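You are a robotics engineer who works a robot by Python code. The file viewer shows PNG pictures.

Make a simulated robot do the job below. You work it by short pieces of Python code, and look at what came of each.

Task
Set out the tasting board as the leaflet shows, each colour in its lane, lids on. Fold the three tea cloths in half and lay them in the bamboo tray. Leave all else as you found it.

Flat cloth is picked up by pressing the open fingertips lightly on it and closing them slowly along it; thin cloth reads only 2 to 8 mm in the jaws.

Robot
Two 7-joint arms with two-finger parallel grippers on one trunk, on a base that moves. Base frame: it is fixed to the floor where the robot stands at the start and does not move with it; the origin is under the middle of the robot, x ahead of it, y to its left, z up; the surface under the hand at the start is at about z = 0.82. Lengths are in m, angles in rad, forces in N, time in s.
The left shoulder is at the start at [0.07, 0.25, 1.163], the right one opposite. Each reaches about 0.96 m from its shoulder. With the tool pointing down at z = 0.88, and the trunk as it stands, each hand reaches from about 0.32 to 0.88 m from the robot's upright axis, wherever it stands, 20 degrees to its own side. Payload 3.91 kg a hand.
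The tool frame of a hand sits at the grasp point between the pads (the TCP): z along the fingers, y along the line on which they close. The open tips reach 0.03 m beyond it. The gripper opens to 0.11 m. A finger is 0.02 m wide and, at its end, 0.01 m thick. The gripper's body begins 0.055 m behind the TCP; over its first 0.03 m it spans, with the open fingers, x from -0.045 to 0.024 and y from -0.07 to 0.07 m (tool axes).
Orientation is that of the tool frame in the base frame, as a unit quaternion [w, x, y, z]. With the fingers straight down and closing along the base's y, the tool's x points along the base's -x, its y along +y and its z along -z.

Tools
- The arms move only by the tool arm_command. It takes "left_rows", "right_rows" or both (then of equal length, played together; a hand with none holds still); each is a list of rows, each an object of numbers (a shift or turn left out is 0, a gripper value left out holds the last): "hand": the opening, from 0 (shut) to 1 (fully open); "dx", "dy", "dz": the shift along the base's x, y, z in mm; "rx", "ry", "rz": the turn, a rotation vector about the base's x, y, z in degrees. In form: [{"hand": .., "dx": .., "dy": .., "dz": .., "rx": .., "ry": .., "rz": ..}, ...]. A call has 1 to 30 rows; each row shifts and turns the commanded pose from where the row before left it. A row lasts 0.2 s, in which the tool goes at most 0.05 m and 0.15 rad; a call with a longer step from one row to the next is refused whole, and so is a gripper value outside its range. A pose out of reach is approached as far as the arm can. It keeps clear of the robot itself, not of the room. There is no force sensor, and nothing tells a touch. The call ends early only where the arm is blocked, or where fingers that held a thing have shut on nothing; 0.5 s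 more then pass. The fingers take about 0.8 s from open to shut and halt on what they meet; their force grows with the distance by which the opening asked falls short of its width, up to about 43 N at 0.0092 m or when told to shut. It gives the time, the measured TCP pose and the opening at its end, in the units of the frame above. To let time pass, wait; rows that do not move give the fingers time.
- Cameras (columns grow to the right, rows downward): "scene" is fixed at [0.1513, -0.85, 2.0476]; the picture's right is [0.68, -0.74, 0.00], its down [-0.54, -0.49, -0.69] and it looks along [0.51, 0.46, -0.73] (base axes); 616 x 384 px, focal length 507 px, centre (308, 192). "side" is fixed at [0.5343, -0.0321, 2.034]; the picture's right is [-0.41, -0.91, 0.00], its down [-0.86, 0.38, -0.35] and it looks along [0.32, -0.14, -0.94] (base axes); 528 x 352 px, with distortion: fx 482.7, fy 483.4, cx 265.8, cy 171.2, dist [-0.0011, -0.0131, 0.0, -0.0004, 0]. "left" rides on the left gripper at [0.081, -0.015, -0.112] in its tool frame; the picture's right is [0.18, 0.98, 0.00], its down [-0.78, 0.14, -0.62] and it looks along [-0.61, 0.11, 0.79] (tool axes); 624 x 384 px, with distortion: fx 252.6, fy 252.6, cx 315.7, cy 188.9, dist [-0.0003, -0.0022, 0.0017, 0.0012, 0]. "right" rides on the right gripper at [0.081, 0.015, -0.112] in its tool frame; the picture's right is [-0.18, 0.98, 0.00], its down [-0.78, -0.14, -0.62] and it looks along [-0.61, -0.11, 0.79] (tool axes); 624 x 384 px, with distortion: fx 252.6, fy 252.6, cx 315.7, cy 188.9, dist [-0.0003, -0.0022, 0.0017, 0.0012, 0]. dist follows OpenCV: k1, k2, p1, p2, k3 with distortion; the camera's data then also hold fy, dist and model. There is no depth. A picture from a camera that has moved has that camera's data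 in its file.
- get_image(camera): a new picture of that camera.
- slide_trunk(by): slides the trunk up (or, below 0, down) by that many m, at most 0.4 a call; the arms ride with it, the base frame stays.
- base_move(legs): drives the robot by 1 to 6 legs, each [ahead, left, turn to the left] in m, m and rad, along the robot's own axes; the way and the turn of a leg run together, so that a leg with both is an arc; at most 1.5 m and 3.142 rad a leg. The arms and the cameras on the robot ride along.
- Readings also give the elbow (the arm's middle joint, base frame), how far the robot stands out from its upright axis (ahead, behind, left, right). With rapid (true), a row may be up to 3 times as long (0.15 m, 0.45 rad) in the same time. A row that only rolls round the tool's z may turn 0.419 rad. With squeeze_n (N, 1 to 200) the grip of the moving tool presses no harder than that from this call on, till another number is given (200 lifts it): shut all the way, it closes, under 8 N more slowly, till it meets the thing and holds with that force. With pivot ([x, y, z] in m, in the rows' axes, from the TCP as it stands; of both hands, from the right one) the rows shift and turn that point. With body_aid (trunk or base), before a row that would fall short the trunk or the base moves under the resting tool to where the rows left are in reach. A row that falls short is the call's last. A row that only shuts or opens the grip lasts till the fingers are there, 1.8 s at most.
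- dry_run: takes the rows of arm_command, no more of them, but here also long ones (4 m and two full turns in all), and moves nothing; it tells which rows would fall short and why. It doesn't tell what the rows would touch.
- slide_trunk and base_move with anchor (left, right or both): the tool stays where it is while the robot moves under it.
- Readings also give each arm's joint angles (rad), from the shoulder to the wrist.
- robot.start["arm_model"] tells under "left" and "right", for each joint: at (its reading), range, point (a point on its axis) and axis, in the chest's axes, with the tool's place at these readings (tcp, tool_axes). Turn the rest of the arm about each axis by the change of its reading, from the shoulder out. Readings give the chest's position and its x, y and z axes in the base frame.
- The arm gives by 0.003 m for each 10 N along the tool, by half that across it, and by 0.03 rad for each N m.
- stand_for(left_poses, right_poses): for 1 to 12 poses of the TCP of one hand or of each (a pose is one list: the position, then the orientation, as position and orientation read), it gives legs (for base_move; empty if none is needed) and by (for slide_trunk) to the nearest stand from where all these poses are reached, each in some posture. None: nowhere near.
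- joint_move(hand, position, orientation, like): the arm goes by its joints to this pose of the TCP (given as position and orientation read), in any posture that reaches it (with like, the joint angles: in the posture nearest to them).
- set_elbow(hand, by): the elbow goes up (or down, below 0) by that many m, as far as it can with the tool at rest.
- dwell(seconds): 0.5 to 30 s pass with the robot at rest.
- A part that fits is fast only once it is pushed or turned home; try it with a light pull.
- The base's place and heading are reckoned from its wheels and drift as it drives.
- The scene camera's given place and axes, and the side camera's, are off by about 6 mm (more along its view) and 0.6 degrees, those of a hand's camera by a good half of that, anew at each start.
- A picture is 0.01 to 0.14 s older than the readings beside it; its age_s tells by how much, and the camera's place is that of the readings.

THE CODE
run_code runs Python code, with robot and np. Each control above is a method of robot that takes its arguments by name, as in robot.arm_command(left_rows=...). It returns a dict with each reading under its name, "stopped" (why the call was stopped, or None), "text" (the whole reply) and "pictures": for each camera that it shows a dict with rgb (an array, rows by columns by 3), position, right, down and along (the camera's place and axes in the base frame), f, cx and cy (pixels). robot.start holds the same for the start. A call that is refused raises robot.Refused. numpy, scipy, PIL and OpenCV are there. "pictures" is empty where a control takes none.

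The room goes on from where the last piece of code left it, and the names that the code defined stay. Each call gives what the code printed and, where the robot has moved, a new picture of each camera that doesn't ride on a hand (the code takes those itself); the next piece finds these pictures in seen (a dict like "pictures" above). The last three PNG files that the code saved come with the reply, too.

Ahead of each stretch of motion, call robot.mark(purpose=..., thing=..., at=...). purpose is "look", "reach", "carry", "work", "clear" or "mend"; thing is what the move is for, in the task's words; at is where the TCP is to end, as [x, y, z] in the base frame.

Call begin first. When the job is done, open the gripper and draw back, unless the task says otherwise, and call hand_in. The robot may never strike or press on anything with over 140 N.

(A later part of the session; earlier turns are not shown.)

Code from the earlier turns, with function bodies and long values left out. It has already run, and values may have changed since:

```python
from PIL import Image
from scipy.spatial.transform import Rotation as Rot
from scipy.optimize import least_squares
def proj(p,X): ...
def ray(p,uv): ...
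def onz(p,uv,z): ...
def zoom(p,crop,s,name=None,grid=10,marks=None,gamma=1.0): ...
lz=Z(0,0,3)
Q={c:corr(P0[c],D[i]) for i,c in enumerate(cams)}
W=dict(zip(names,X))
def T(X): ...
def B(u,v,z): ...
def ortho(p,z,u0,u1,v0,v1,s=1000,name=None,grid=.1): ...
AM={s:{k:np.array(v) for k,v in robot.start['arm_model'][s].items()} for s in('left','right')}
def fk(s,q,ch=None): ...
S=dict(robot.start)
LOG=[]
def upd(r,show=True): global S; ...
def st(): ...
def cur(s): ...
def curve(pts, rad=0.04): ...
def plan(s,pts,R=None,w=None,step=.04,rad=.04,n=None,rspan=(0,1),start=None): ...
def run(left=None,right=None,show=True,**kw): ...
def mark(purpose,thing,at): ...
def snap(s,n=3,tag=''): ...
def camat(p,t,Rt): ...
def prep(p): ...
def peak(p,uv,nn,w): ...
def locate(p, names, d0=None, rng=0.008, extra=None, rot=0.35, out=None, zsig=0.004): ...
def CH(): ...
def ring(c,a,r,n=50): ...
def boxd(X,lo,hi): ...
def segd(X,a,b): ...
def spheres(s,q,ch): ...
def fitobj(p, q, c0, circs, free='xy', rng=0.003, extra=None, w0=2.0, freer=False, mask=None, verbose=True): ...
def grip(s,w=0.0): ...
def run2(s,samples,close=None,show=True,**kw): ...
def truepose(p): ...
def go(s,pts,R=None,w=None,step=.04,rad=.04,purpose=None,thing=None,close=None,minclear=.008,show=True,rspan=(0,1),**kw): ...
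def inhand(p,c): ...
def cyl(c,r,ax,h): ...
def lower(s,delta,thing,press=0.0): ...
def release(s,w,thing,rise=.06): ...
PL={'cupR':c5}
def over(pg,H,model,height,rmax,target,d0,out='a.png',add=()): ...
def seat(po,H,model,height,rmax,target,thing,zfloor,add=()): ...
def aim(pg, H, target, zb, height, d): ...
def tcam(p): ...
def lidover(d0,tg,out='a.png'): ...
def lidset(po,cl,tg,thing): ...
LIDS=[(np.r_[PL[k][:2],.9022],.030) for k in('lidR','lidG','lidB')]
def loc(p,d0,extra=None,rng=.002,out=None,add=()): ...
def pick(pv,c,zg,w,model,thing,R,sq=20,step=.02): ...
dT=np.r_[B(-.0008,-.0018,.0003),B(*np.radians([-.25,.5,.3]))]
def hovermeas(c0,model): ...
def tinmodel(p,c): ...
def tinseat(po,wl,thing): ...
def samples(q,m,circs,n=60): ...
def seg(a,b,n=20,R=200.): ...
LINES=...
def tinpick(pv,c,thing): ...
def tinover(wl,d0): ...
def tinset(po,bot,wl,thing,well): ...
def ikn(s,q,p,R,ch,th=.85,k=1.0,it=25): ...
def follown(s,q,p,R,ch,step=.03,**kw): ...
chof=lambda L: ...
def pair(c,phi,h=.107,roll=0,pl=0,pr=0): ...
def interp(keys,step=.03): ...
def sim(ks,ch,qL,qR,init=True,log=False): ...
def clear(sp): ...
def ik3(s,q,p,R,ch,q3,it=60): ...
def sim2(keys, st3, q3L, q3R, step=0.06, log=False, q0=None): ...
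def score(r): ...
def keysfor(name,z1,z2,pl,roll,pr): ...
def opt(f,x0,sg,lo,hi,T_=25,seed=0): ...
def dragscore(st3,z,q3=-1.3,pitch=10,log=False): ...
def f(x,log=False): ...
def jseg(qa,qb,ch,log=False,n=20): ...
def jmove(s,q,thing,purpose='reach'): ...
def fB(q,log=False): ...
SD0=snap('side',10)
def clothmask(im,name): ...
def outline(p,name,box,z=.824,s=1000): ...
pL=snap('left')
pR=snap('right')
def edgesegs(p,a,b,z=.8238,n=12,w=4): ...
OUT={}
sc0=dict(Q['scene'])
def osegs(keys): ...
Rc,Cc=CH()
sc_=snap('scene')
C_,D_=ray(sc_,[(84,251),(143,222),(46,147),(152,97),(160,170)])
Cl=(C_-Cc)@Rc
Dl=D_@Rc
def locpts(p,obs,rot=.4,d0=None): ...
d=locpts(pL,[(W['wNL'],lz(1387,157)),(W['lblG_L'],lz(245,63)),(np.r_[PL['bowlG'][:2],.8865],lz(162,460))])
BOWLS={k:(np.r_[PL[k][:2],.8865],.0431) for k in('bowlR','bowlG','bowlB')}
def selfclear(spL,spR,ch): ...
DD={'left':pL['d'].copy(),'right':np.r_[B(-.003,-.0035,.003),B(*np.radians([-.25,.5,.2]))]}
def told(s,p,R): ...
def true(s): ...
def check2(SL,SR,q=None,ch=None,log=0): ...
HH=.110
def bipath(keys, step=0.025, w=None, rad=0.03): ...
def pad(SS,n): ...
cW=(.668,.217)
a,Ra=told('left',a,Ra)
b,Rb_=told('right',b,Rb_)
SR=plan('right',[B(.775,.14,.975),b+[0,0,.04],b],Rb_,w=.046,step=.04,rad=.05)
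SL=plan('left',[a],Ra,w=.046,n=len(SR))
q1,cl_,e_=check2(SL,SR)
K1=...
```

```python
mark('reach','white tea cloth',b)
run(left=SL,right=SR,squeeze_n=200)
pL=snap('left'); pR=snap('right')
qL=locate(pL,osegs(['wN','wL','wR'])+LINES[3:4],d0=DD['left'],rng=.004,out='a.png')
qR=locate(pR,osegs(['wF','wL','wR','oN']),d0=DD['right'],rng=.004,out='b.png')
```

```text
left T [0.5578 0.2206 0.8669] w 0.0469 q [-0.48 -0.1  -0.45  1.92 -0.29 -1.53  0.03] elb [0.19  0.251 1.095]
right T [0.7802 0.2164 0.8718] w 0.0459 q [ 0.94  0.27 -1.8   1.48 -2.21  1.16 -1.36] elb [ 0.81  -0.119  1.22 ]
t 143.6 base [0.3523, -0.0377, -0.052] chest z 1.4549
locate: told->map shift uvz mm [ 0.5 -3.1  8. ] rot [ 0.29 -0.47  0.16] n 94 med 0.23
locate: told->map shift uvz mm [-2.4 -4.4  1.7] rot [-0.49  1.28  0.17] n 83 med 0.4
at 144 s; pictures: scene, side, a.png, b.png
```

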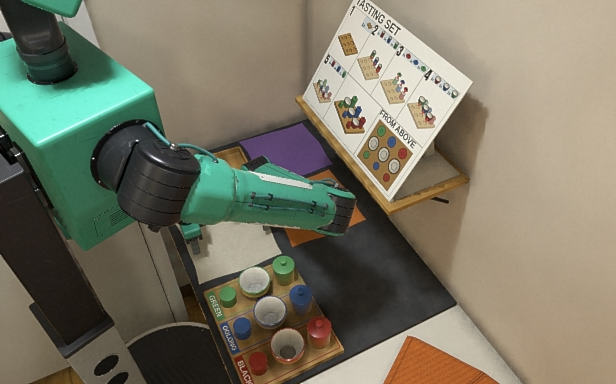

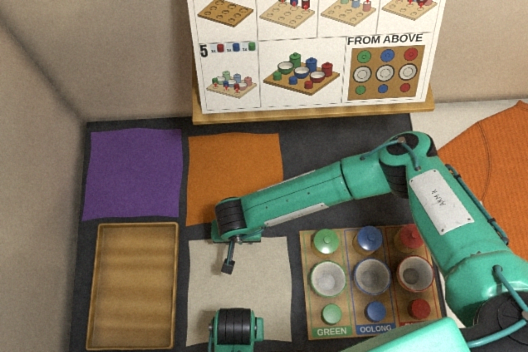

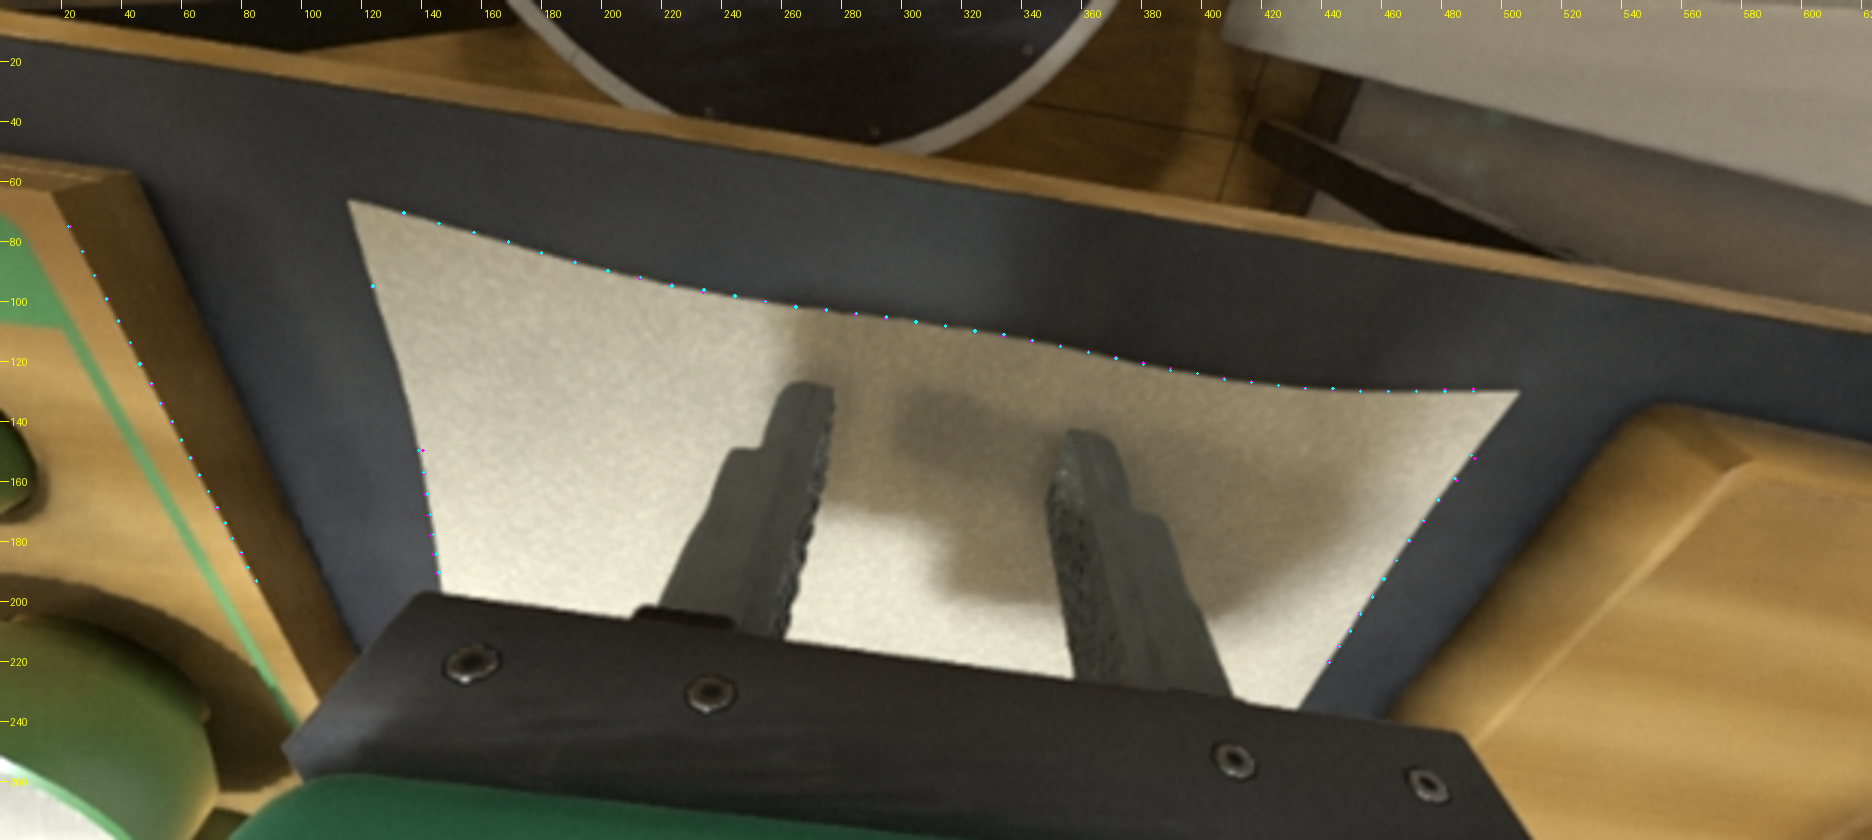

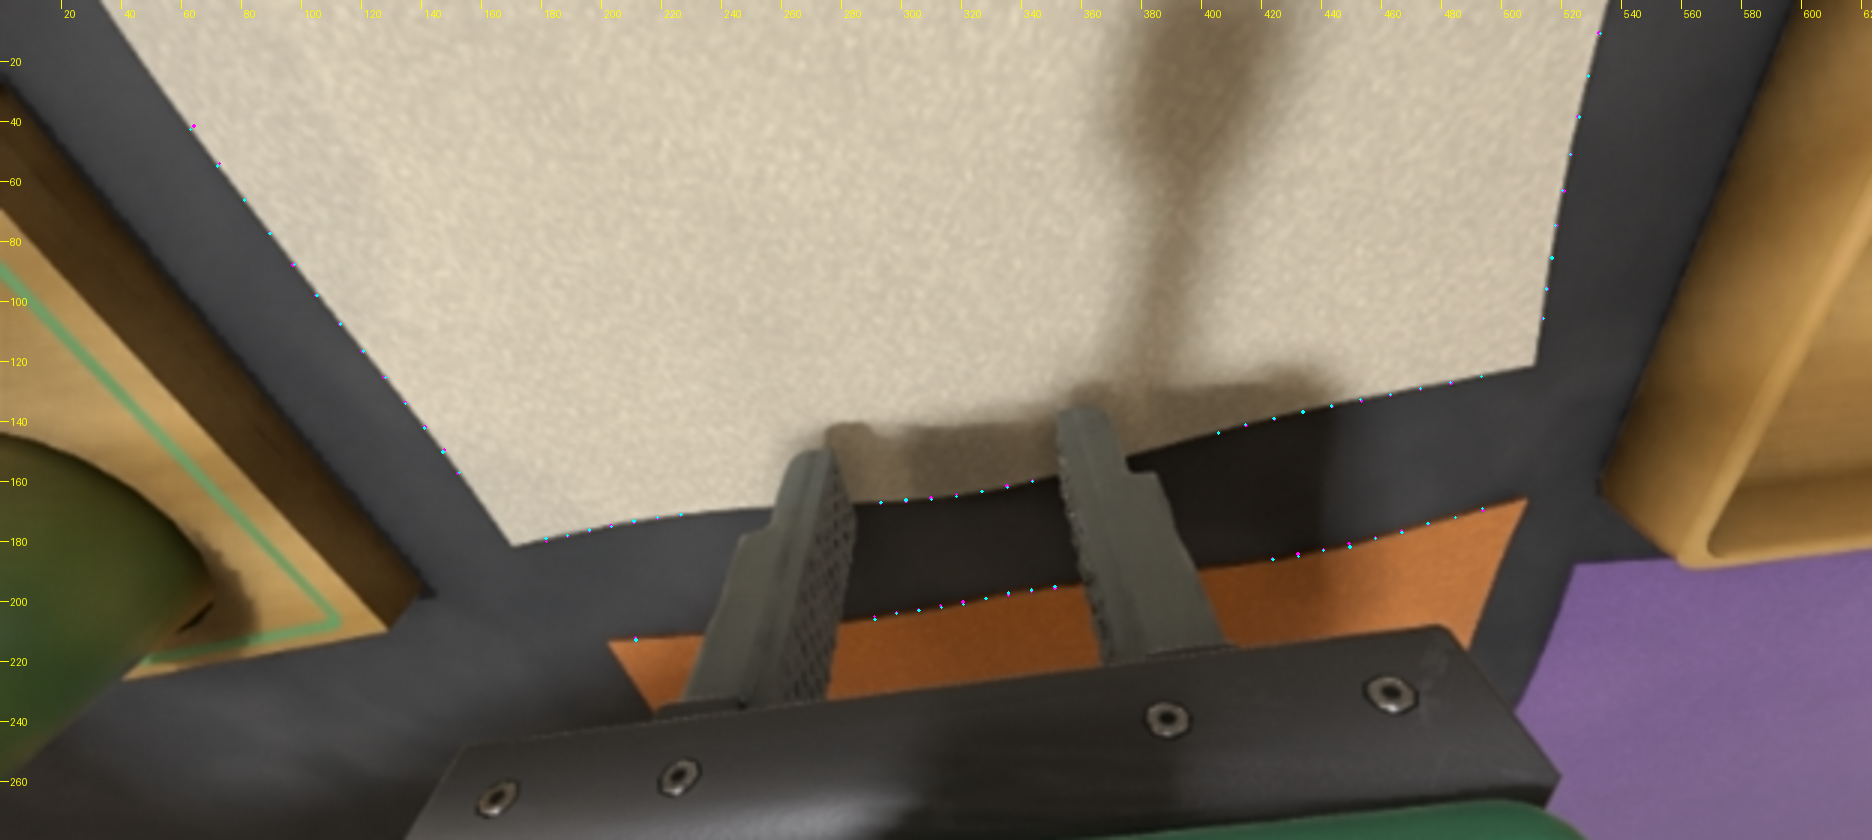

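```python
DD['left']=np.r_[pL['d'][:3],B(*np.radians([.1,-.5,.1]))]; DD['right']=np.r_[pR['d'][:3],B(*np.radians([-.35,.7,.2]))]
def touch(c,phi,ztip,thing,pr=0,pl=0):
    out={}
    for s,(p,R) in zip(('left','right'),pair((*c,ztip),phi,h=HH,pr=pr,pl=pl)):
        p,R=told(s,p,R); p0=cur(s)[0]; zs=[p0[2]-.008,p[2]+.008,p[2]+.004,p[2]+.0015,p[2]]
        out[s]=[(np.r_[p[:2],z],R,None) for z in zs]
    mark('reach',thing,out['right'][-1][0]); run(left=out['left'],right=out['right'],show=False)
    for s in out: print(s,'short of aim mm',(T(cur(s)[0]-out[s][-1][0])*1000).round(1),'turn',np.degrees(T(Rot.from_matrix(cur(s)[1]@out[s][-1][1].T).as_rotvec())).round(2))
    return {s:out[s][-1] for s in out}
AIM=touch(cW,-2.3,.8212,'white tea cloth')
def handpics(name='a.png',crop=(160,60,470,250),s=3):
    a=snap('left');b=snap('right'); Image.fromarray(np.hstack([np.array(zoom(x,crop,s,grid=0,gamma=.8)) for x in(a,b)])).save(name); return a,b
_=handpics()
```

```text
left short of aim mm [0.5 0.  5.9] turn [-0.03  0.29 -0.05]
right short of aim mm [-0.5  0.3  5.6] turn [ 0.   -0.06  0.28]
at 145 s; pictures: scene, side, a.png
```

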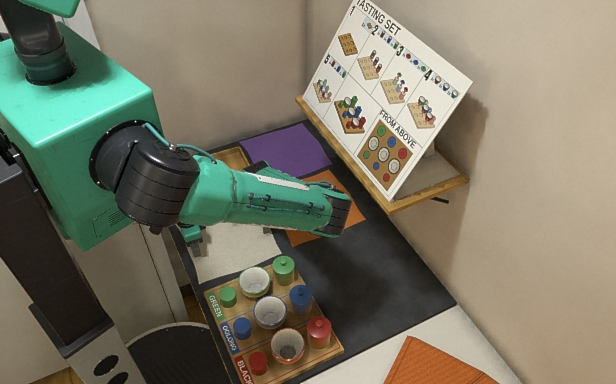

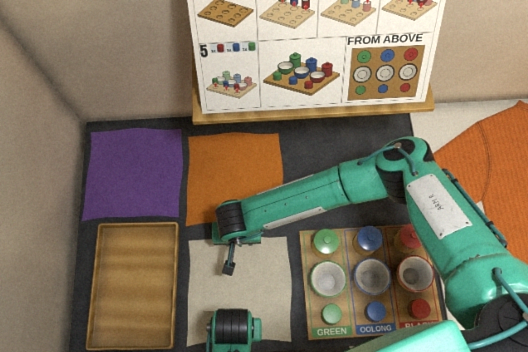

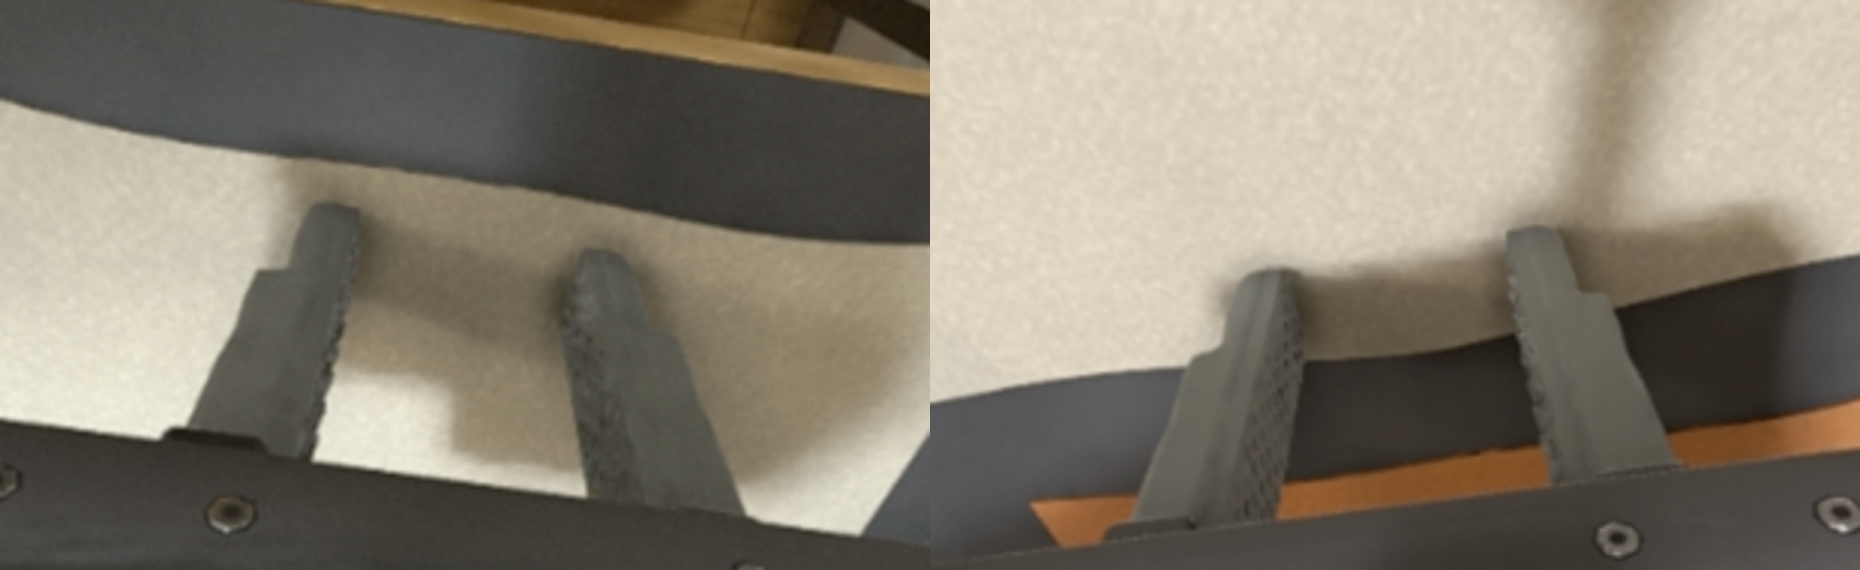

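```python
def closeslow(thing,dzL=0,dzR=0,w0=.046,n=8):
    ws=np.linspace(w0,0,n+1)[1:]
    mk_=lambda dz:([{'dz':float(dz)}] if (dzL or dzR) else [])+[{'hand':float(w/.11)} for w in ws]+[{'hand':0.0}]
    mark('work',thing+' (pinch)',cur('right')[0]); upd(robot.arm_command(left_rows=mk_(dzL),right_rows=mk_(dzR)))
closeslow('white tea cloth',3.7,3.4)
_=handpics(crop=(60,20,580,250),s=2)
sd=snap('side'); ortho(sd,.824,.5,.86,.05,.4,2500,'b.png',grid=.05)
```

```text
STOPPED stopped in row 2 (left hand): the held thing left the tool; the commanded pose is now the measured one
left T [0.5588 0.2248 0.8495] w 0.0413 q [-0.46 -0.09 -0.43  1.88 -0.26 -1.5   0.02] elb [0.194 0.256 1.091]
right T [0.7799 0.2183 0.8557] w 0.0399 q [ 0.92  0.26 -1.82  1.43 -2.22  1.13 -1.39] elb [ 0.806 -0.113  1.213]
t 146.3 base [0.3523, -0.0377, -0.052] chest z 1.4548
at 146 s; pictures: scene, side, b.png
```

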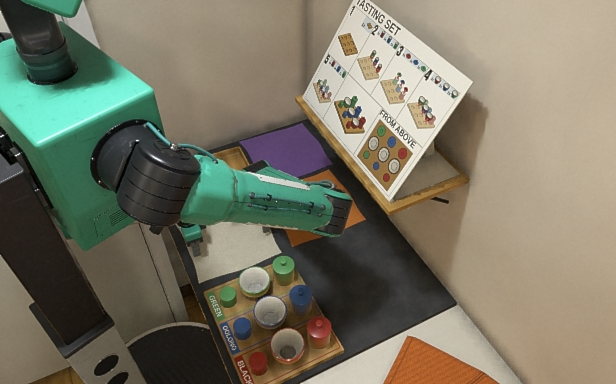

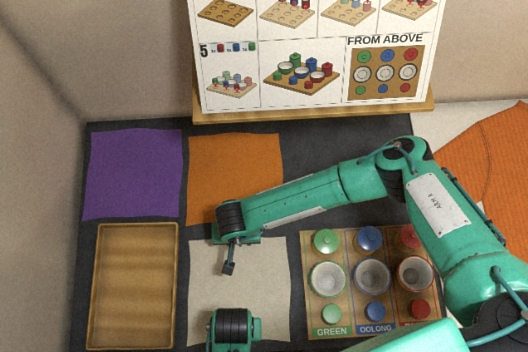

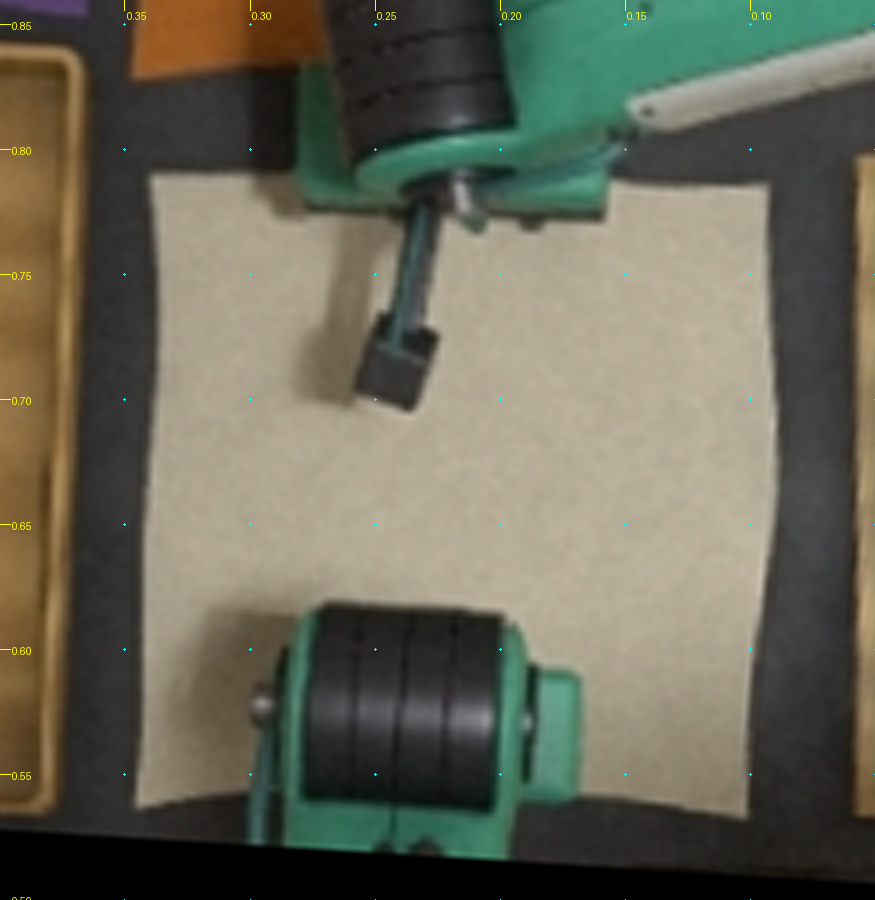

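```python
st()
print(S.keys())
```

```text
left T [0.5588 0.2248 0.8495] w 0.0413 q [-0.46 -0.09 -0.43  1.88 -0.26 -1.5   0.02] elb [0.194 0.256 1.091]
right T [0.7799 0.2183 0.8557] w 0.0399 q [ 0.92  0.26 -1.82  1.43 -2.22  1.13 -1.39] elb [ 0.806 -0.113  1.213]
t 146.3 base [0.3523, -0.0377, -0.052] chest z 1.4548
dict_keys(['stopped', 'text', 'clock', 'left_position', 'left_orientation', 'left_width', 'left_joint angles', 'left_elbow', 'right_position', 'right_orientation', 'right_width', 'right_joint angles', 'right_elbow', 'trunk travel left (down, up)', 'robot x, y, heading', 'stands out', 'chest position', 'chest axes', 'pictures', 'arm_model', "left joints allow a turn about the tool's z of", "right joints allow a turn about the tool's z of", 'stopped in row 2 (left hand)'])
at 146 s; pictures: none, as the robot has not moved
```

```python
print(LOG[-1]['text'])
print(LOG[-2]['text'])
a,b=handpics('a.png')
p=snap('side'); zoom(p,(0,0,528,352),2,'b.png')
p=snap('scene'); zoom(p,(0,0,616,384),2,'c.png')
```

```text
clock: 146.3
left_position: [0.6022, 0.0136, 0.8495]
left_orientation: [-0.008, 0.201, 0.98, 0.0]
left_width: 0.0413
left_joint angles: [-0.464, -0.093, -0.431, 1.878, -0.262, -1.497, 0.024]
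left_elbow: [0.272, 0.171, 1.091]
right_position: [0.8068, -0.0703, 0.8557]
right_orientation: [0.007, 0.198, 0.98, 0.002]
right_width: 0.0399
right_joint angles: [0.916, 0.257, -1.815, 1.433, -2.22, 1.134, -1.388]
right_elbow: [0.7141, -0.3899, 1.2128]
left joints allow a turn about the tool's z of: [4.887, -0.175]
right joints allow a turn about the tool's z of: [4.887, -1.92]
trunk travel left (down, up): [-0.89, 0.05]
robot x, y, heading: [0.3523, -0.0377, -0.052]
stands out: [0.5, 0.29, 0.31, 0.41]
chest position: [0.3558, -0.0388, 1.4548]
chest axes: [[0.9987, -0.0501, -0.0021], [0.0501, 0.9987, 0.0003], [0.002, -0.0004, 1.0]]
stopped in row 2 (left hand): the held thing left the tool; the commanded pose is now the measured one
clock: 144.9
left_position: [0.6014, 0.0136, 0.8491]
left_orientation: [-0.007, 0.2, 0.98, 0.0]
left_width: 0.0446
left_joint angles: [-0.463, -0.091, -0.429, 1.873, -0.26, -1.496, 0.026]
left_elbow: [0.2721, 0.1711, 1.092]
right_position: [0.8064, -0.0712, 0.8551]
right_orientation: [0.007, 0.198, 0.98, 0.002]
right_width: 0.0459
right_joint angles: [0.915, 0.255, -1.813, 1.424, -2.218, 1.131, -1.393]
right_elbow: [0.713, -0.389, 1.213]
left joints allow a turn about the tool's z of: [4.887, -0.175]
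right joints allow a turn about the tool's z of: [4.887, -1.745]
trunk travel left (down, up): [-0.89, 0.05]
robot x, y, heading: [0.3523, -0.0377, -0.052]
stands out: [0.5, 0.29, 0.31, 0.41]
chest position: [0.3535, -0.0389, 1.4553]
chest axes: [[0.9987, -0.0502, -0.0004], [0.0502, 0.9987, 0.0004], [0.0003, -0.0005, 1.0]]
at 146 s; pictures: a.png, b.png, c.png
```

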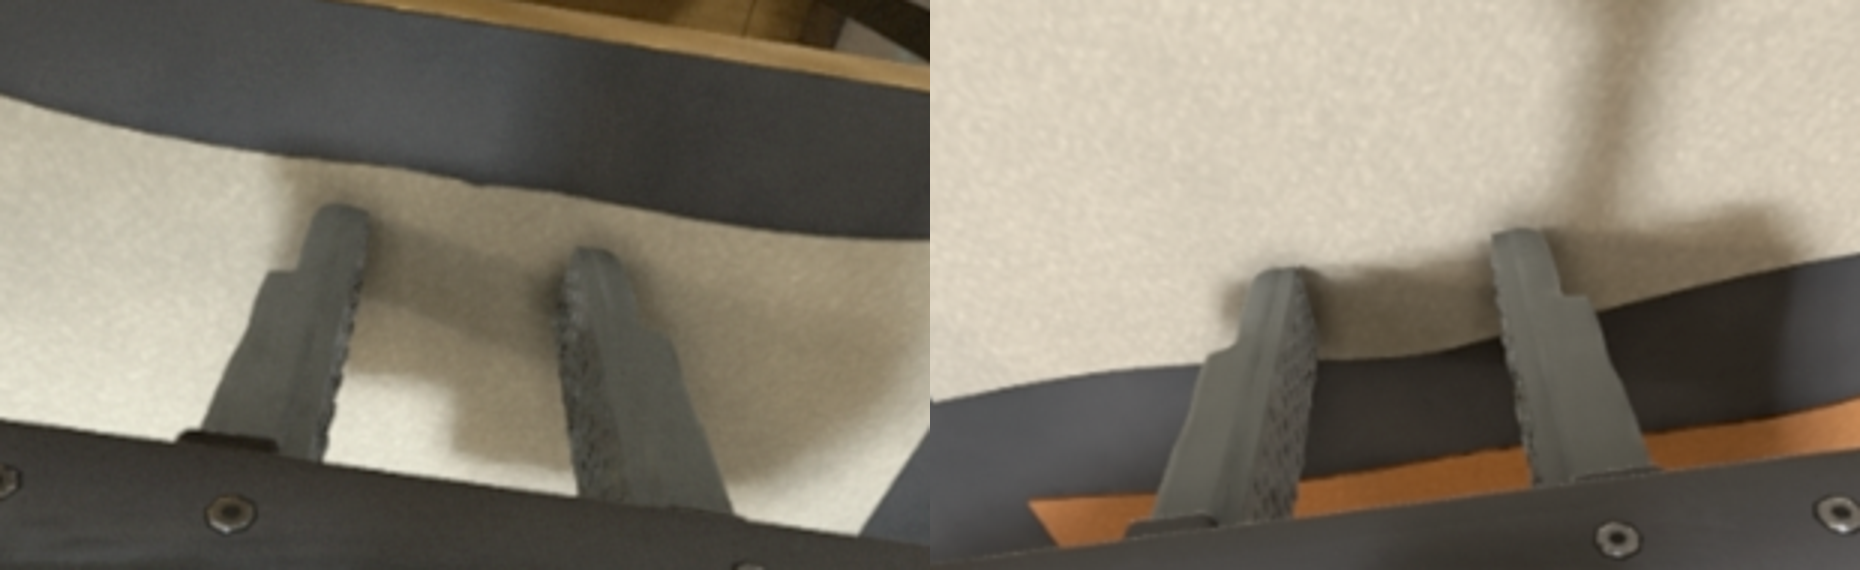

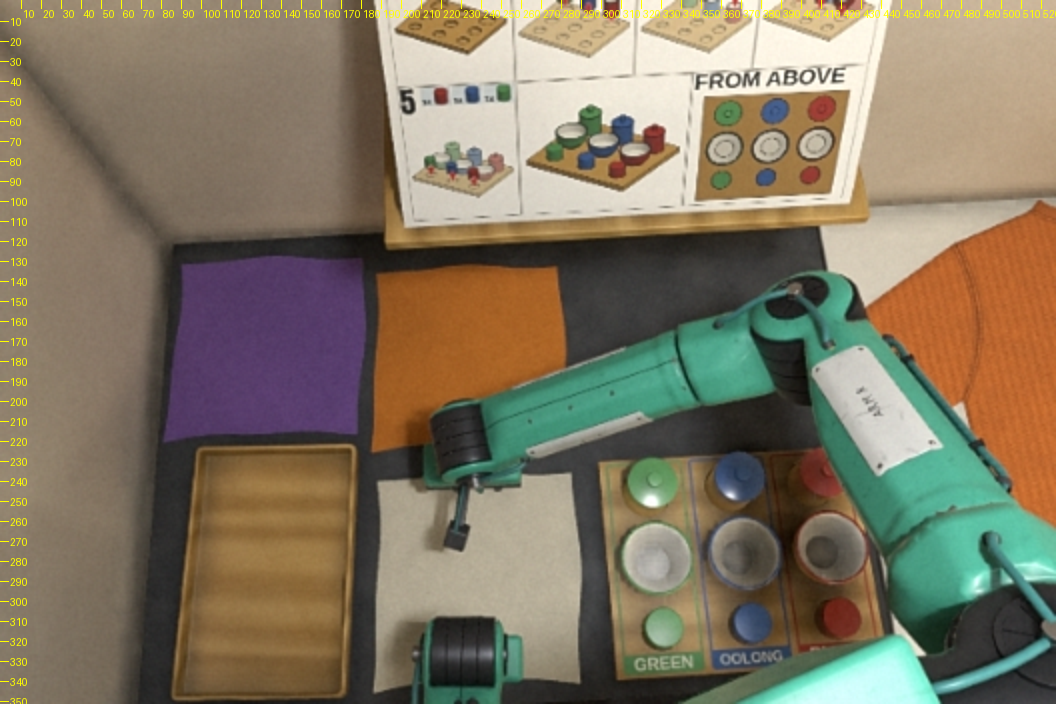

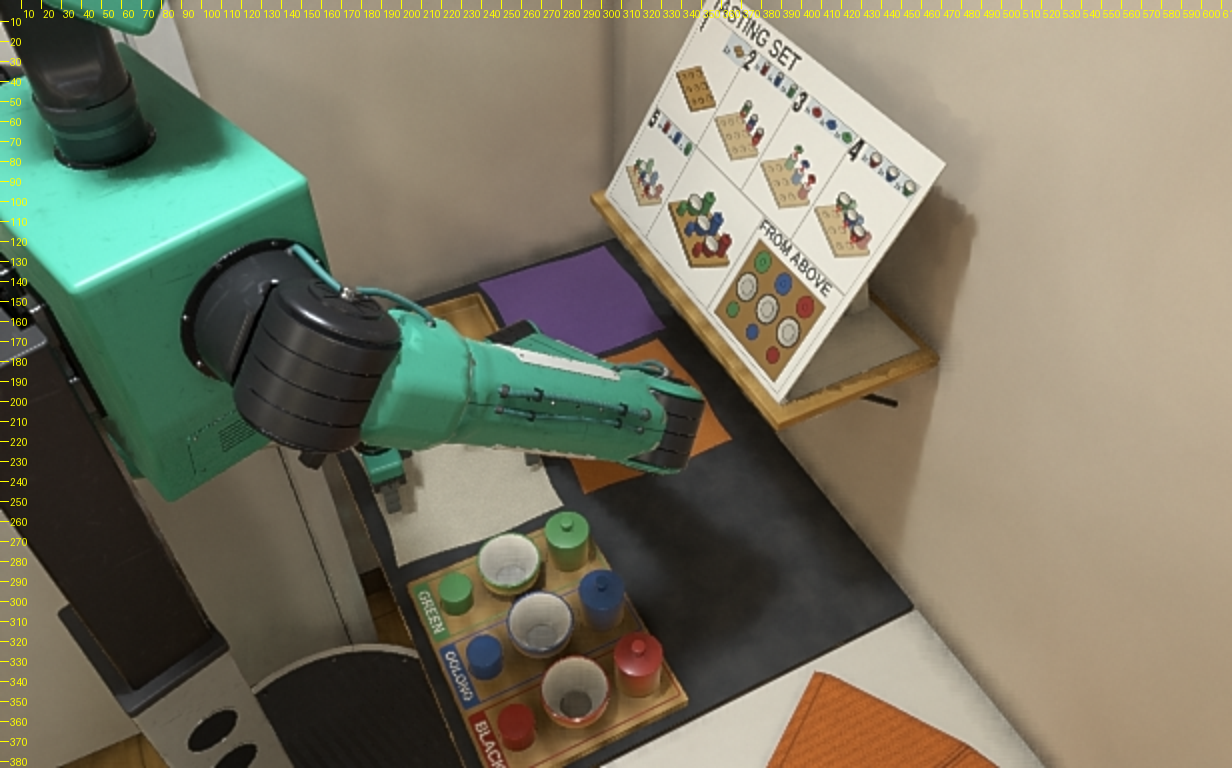

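```python
z0={s:cur(s)[0][2] for s in('left','right')}
ws=[.034,.028,.022,.016,.010,.004,0]
rows=[{'dz':-2.0}]+[{'hand':w/.11} for w in ws]
mark('work','white tea cloth (pinch)',cur('right')[0])
r=upd(robot.arm_command(left_rows=rows,right_rows=[dict(x) for x in rows]))
print({s:round((cur(s)[0][2]-z0[s])*1000,1) for s in z0})
a,b=handpics('a.png')
p=snap('side'); zoom(p,(140,200,330,352),5,'b.png')
```

```text
STOPPED stopped in row 7 (right hand): the held thing left the tool; the commanded pose is now the measured one
left T [0.5592 0.225  0.8495] w 0.0023 q [-0.46 -0.09 -0.43  1.88 -0.26 -1.5   0.02] elb [0.194 0.256 1.091]
right T [0.7796 0.2185 0.8556] w 0.0023 q [ 0.92  0.26 -1.81  1.43 -2.22  1.13 -1.39] elb [ 0.805 -0.114  1.213]
t 149.4 base [0.3523, -0.0377, -0.052] chest z 1.4548
{'left': np.float64(0.0), 'right': np.float64(-0.1)}
at 149 s; pictures: scene, side, a.png, b.png
```

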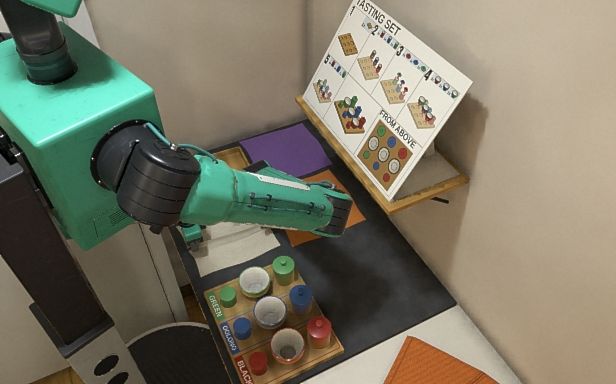

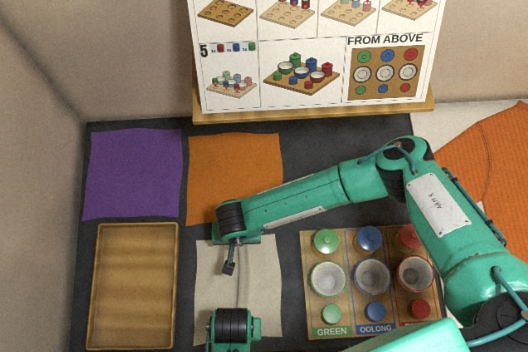

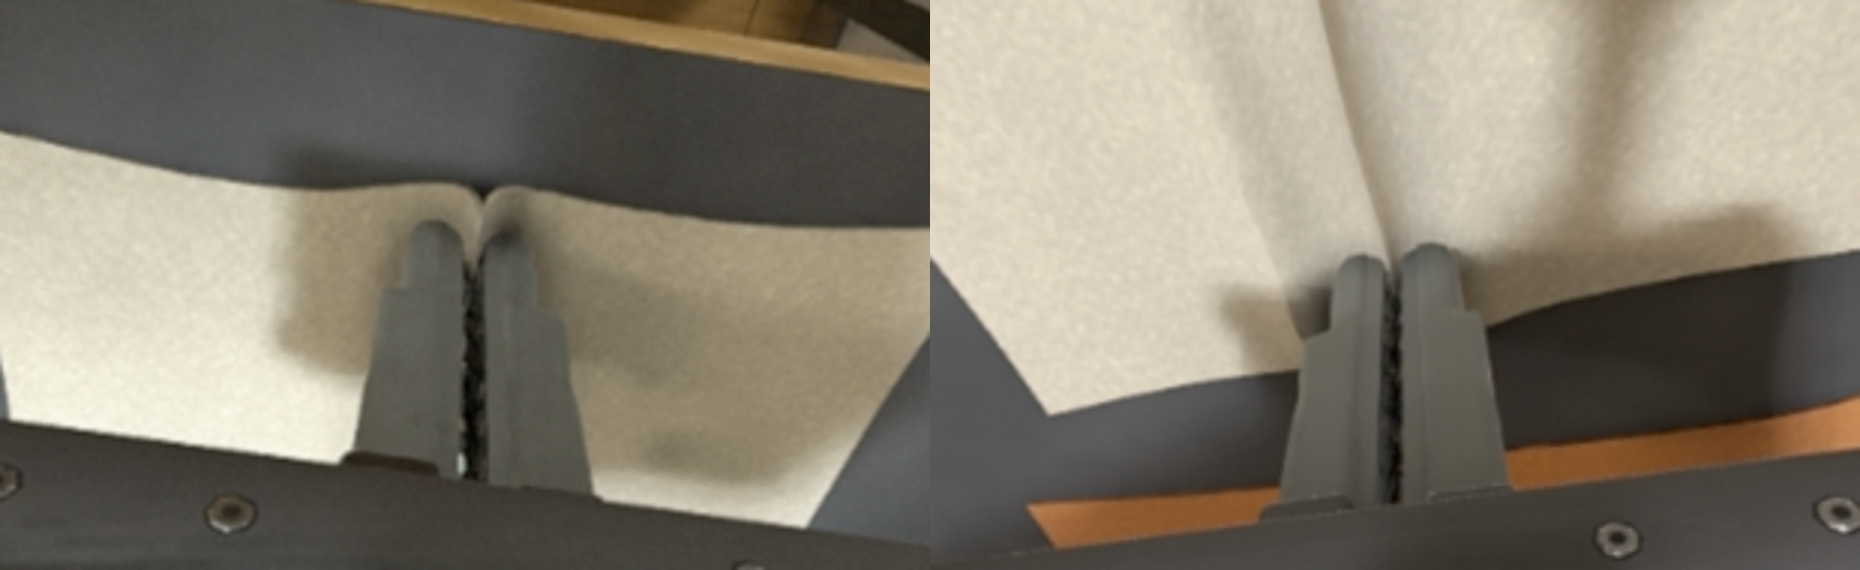

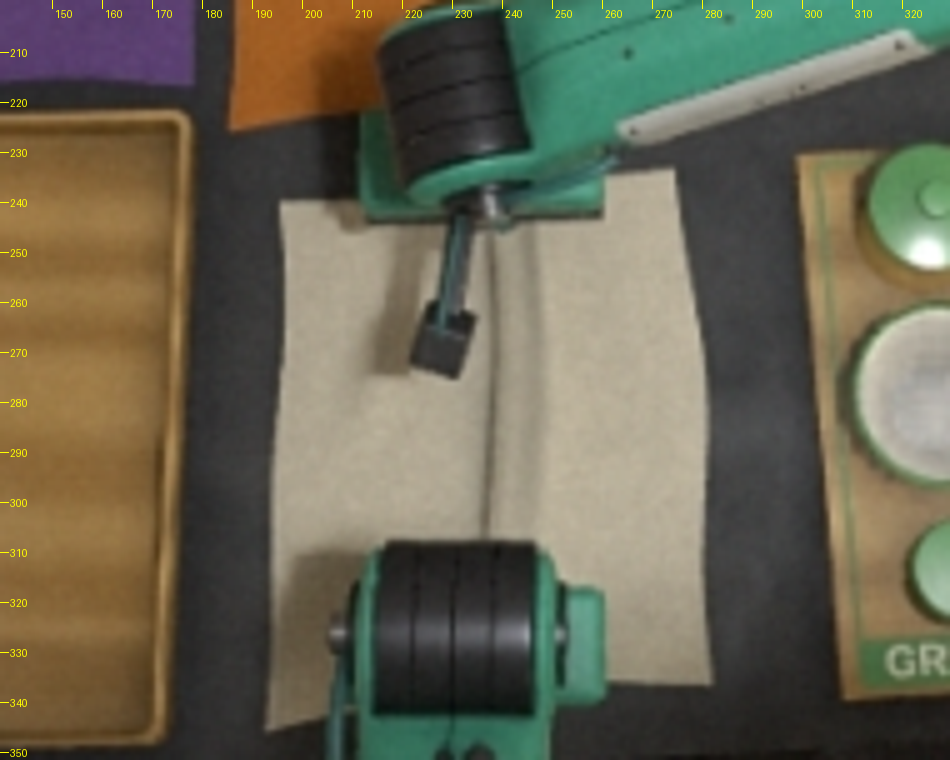

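```python
def tips():
    o=[]
    for s in('left','right'):
        p,R=true(s); o.append(T(p+.03*R[:,2]))
    o=np.array(o); d=o[1]-o[0]
    print('tips',o.round(4).tolist(),'mid',o.mean(0).round(4),'phi',round(np.degrees(np.arctan2(d[1],d[0])),2),'half',round(np.linalg.norm(d[:2])/2,4))
    return o
o=tips(); print(HH,cW)
K1=[(*cW,.827,-2.3,0,0,0),(*cW,.93,-2.3,0,4,0),(.675,.26,.985,-2.3,10,10,0),(.688,.44,.99,-2.4,30,10,0),(.688,.53,.97,-2.4,32,10,0),(.687,.52,.935,-2.4,32,10,0),(.687,.415,.84,-2.4,25,8,0)]
SL,SR=bipath(K1,w=0.0); check2(SL,SR,log=2)
for i,(a,b) in enumerate(zip(SL,SR)): print(i,T(a[0]).round(3),T(b[0]).round(3))
```

```text
tips [[0.5594, 0.2218, 0.8275], [0.7771, 0.2143, 0.8273]] mid [0.6683 0.218  0.8274] phi -1.99 half 0.1089
0.11 (0.668, 0.217)
0 L [-0.5 -0.1 -0.4  1.9 -0.3 -1.5  0. ] [0.19 0.25 1.09] R [ 0.9  0.3 -1.8  1.5 -2.2  1.2 -1.4] [ 0.81 -0.12  1.22] {'body': 0.022}
2 L [-0.5 -0.1 -0.5  2.  -0.3 -1.6  0. ] [0.18 0.25 1.1 ] R [ 1.   0.3 -1.8  1.6 -2.2  1.2 -1.3] [ 0.82 -0.12  1.24] {'body': 0.022}
4 L [-0.5 -0.1 -0.5  2.1 -0.3 -1.7  0. ] [0.17 0.25 1.1 ] R [ 1.   0.3 -1.8  1.7 -2.1  1.3 -1.3] [ 0.83 -0.13  1.25] {'Rshelf': 0.032, 'body': 0.021}
6 L [-0.5 -0.1 -0.5  2.2 -0.4 -1.7  0. ] [0.17 0.25 1.1 ] R [ 1.1  0.3 -1.7  1.7 -2.1  1.3 -1.3] [ 0.84 -0.14  1.27] {'Rshelf': 0.03, 'body': 0.024}
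8 L [-0.5 -0.  -0.5  2.3 -0.5 -1.7 -0. ] [0.17 0.27 1.1 ] R [ 1.1  0.3 -1.7  1.7 -2.1  1.2 -1.3] [ 0.84 -0.13  1.27] {'Rshelf': 0.029, 'body': 0.03}
10 L [-0.5  0.  -0.5  2.3 -0.5 -1.7 -0. ] [0.17 0.29 1.09] R [ 1.1  0.3 -1.6  1.6 -2.2  1.1 -1.3] [ 0.83 -0.1   1.26] {'Rshelf': 0.031}
12 L [-0.5  0.1 -0.4  2.3 -0.5 -1.7 -0.1] [0.18 0.32 1.09] R [ 1.   0.2 -1.6  1.5 -2.2  1.  -1.3] [ 0.82 -0.07  1.25] {}
14 L [-0.4  0.1 -0.3  2.3 -0.5 -1.7 -0.1] [0.18 0.35 1.09] R [ 1.   0.1 -1.6  1.4 -2.2  0.9 -1.4] [ 0.81 -0.03  1.24] {}
16 L [-0.4  0.2 -0.2  2.3 -0.4 -1.6 -0.1] [0.17 0.39 1.09] R [ 1.  -0.1 -1.6  1.1 -2.2  0.8 -1.5] [0.79 0.03 1.24] {'Ldoor': 0.033, 'body': 0.025}
18 L [-0.4  0.2 -0.2  2.1 -0.4 -1.5 -0.1] [0.17 0.39 1.09] R [ 0.9 -0.2 -1.6  1.  -2.2  0.8 -1.5] [0.76 0.05 1.23] {'Ldoor': 0.031, 'Lhandle': 0.03, 'body': 0.017}
20 L [-0.4  0.2 -0.2  2.1 -0.4 -1.4 -0. ] [0.17 0.37 1.09] R [ 0.9 -0.1 -1.6  1.  -2.2  0.7 -1.5] [0.76 0.03 1.21] {'body': 0.023}
22 L [-0.4  0.2 -0.3  2.  -0.5 -1.4  0. ] [0.17 0.35 1.09] R [ 0.9 -0.1 -1.6  1.  -2.2  0.7 -1.5] [0.77 0.01 1.2 ] {'body': 0.027}
24 L [-0.4  0.1 -0.3  2.  -0.5 -1.4  0.1] [0.18 0.34 1.09] R [ 0.9 -0.  -1.7  1.1 -2.2  0.7 -1.5] [ 0.77 -0.01  1.2 ] {'body': 0.031}
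check2 n 26 err 0.0 jlim 0.18 {'Ldoor': 0.031, 'Lhandle': 0.029, 'Rshelf': 0.029, 'body': 0.017} elbows [0.18 0.34 1.09] [ 0.76 -0.01  1.19]
0 [0.557 0.224 0.866] [0.78  0.217 0.872]
1 [0.557 0.225 0.884] [0.78  0.217 0.89 ]
2 [0.557 0.225 0.902] [0.78  0.217 0.908]
3 [0.556 0.225 0.922] [0.78  0.217 0.928]
4 [0.556 0.226 0.942] [0.781 0.219 0.949]
5 [0.556 0.233 0.962] [0.782 0.225 0.968]
6 [0.557 0.243 0.979] [0.784 0.236 0.985]
7 [0.559 0.256 0.995] [0.786 0.248 1.001]
8 [0.56  0.276 1.005] [0.788 0.268 1.012]
9 [0.562 0.301 1.007] [0.79  0.293 1.013]
10 [0.564 0.327 1.007] [0.792 0.319 1.014]
11 [0.566 0.355 1.007] [0.794 0.347 1.014]
12 [0.569 0.382 1.008] [0.796 0.374 1.014]
13 [0.571 0.41  1.008] [0.798 0.402 1.014]
14 [0.572 0.439 1.005] [0.799 0.431 1.012]
15 [0.573 0.468 1.   ] [0.8   0.46  1.006]
16 [0.573 0.496 0.993] [0.8   0.488 1.   ]
17 [0.572 0.517 0.977] [0.799 0.509 0.983]
18 [0.572 0.509 0.953] [0.799 0.501 0.959]
19 [0.572 0.493 0.935] [0.799 0.485 0.941]
20 [0.572 0.477 0.92 ] [0.799 0.469 0.927]
21 [0.572 0.462 0.906] [0.799 0.454 0.913]
22 [0.572 0.448 0.894] [0.799 0.44  0.9  ]
23 [0.572 0.435 0.882] [0.799 0.427 0.888]
24 [0.572 0.422 0.87 ] [0.799 0.414 0.877]
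25 [0.572 0.41  0.859] [0.799 0.402 0.865]
at 149 s; pictures: none, as the robot has not moved
```

```python
mark('work','white tea cloth (lift by the middle to fold it)',SR[7][0])
run(left=SL[:8],right=SR[:8]); tips()
a,b=handpics('a.png',crop=(100,0,530,260),s=2)
p=snap('side'); zoom(p,(120,180,340,352),5,'b.png')
p=snap('scene'); zoom(p,(140,120,380,330),4,'c.png')
```

```text
left T [0.5593 0.256  0.9948] w 0.0023 q [-0.52 -0.06 -0.55  2.29 -0.46 -1.7   0.  ] elb [0.167 0.26  1.102]
right T [0.7853 0.2487 1.0015] w 0.0023 q [ 1.08  0.34 -1.7   1.74 -2.14  1.24 -1.3 ] elb [ 0.842 -0.137  1.271]
t 151.5 base [0.3523, -0.0377, -0.052] chest z 1.4549
tips [[0.5644, 0.2569, 0.9734], [0.7831, 0.2484, 0.9735]] mid [0.6738 0.2527 0.9735] phi -2.22 half 0.1094
at 154 s; pictures: scene, side, a.png, b.png, c.png
```

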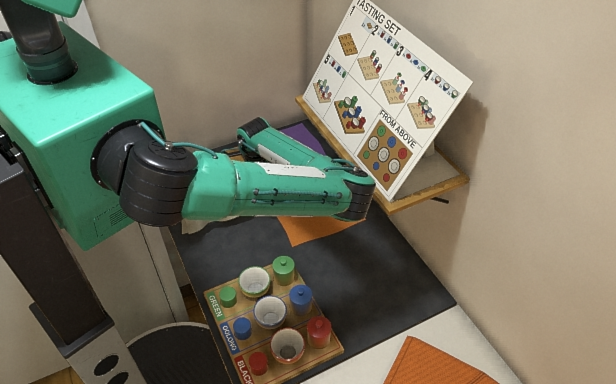

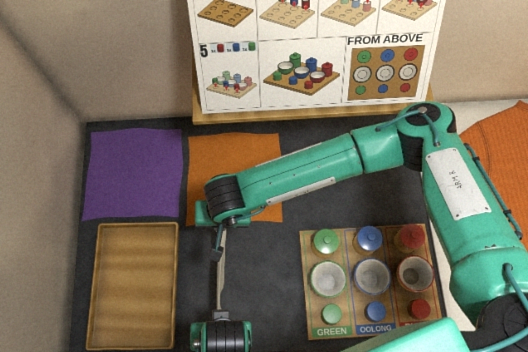

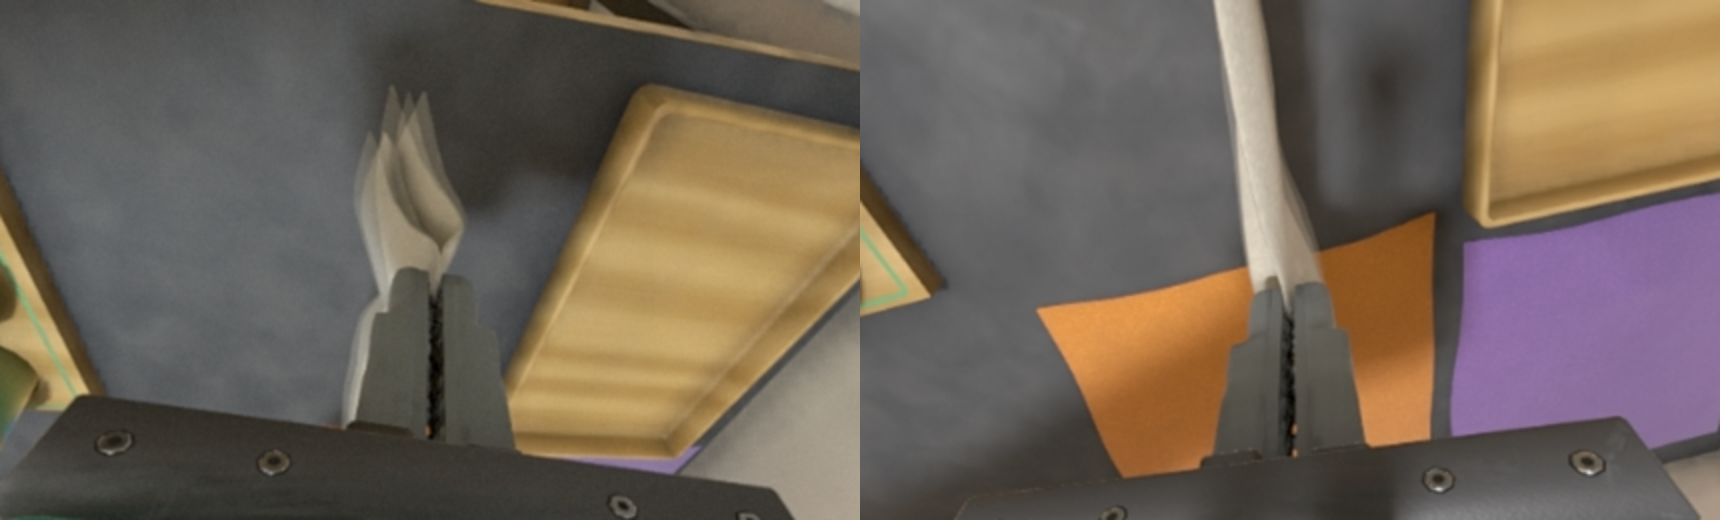

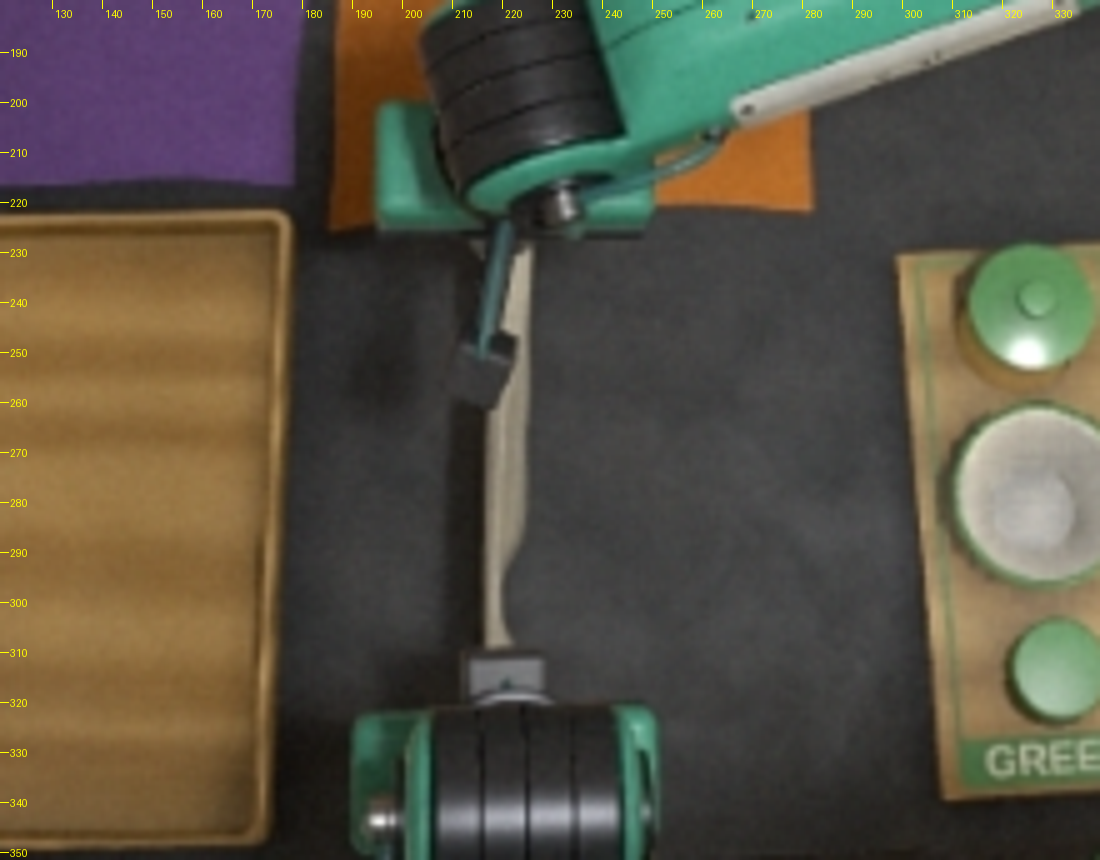

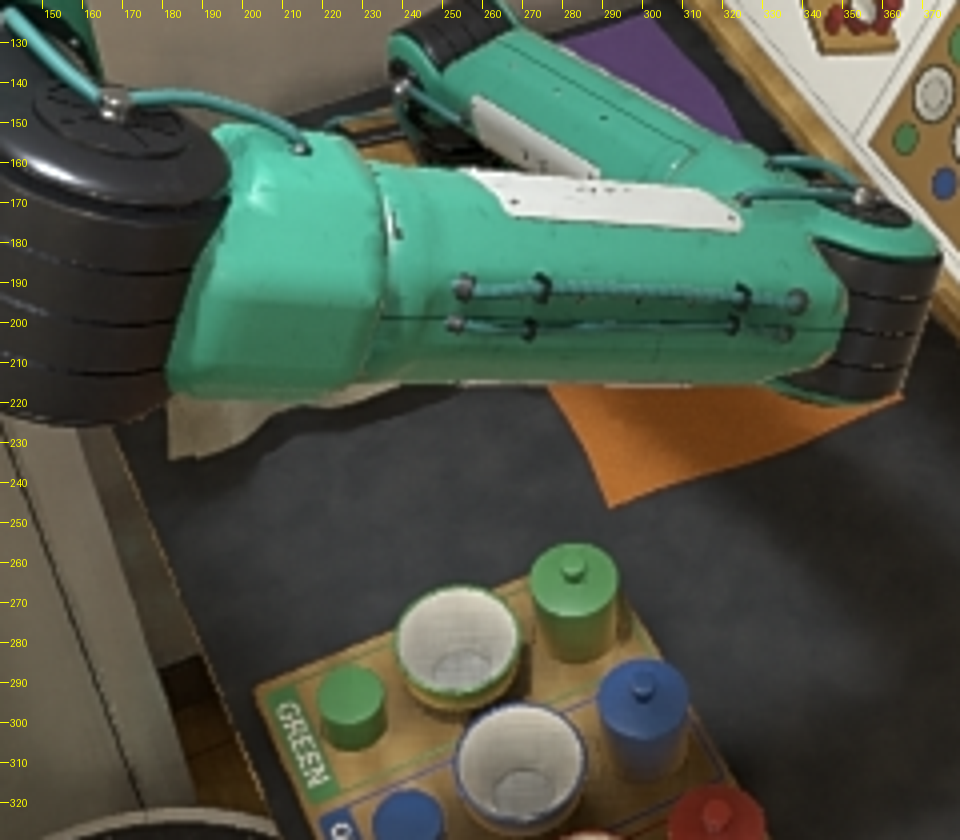

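```python
a,b=handpics('a.png',crop=(230,0,430,200),s=4)
p=snap('scene'); zoom(p,(160,200,280,260),8,'c.png')
```

```text
at 154 s; pictures: a.png, c.png
```

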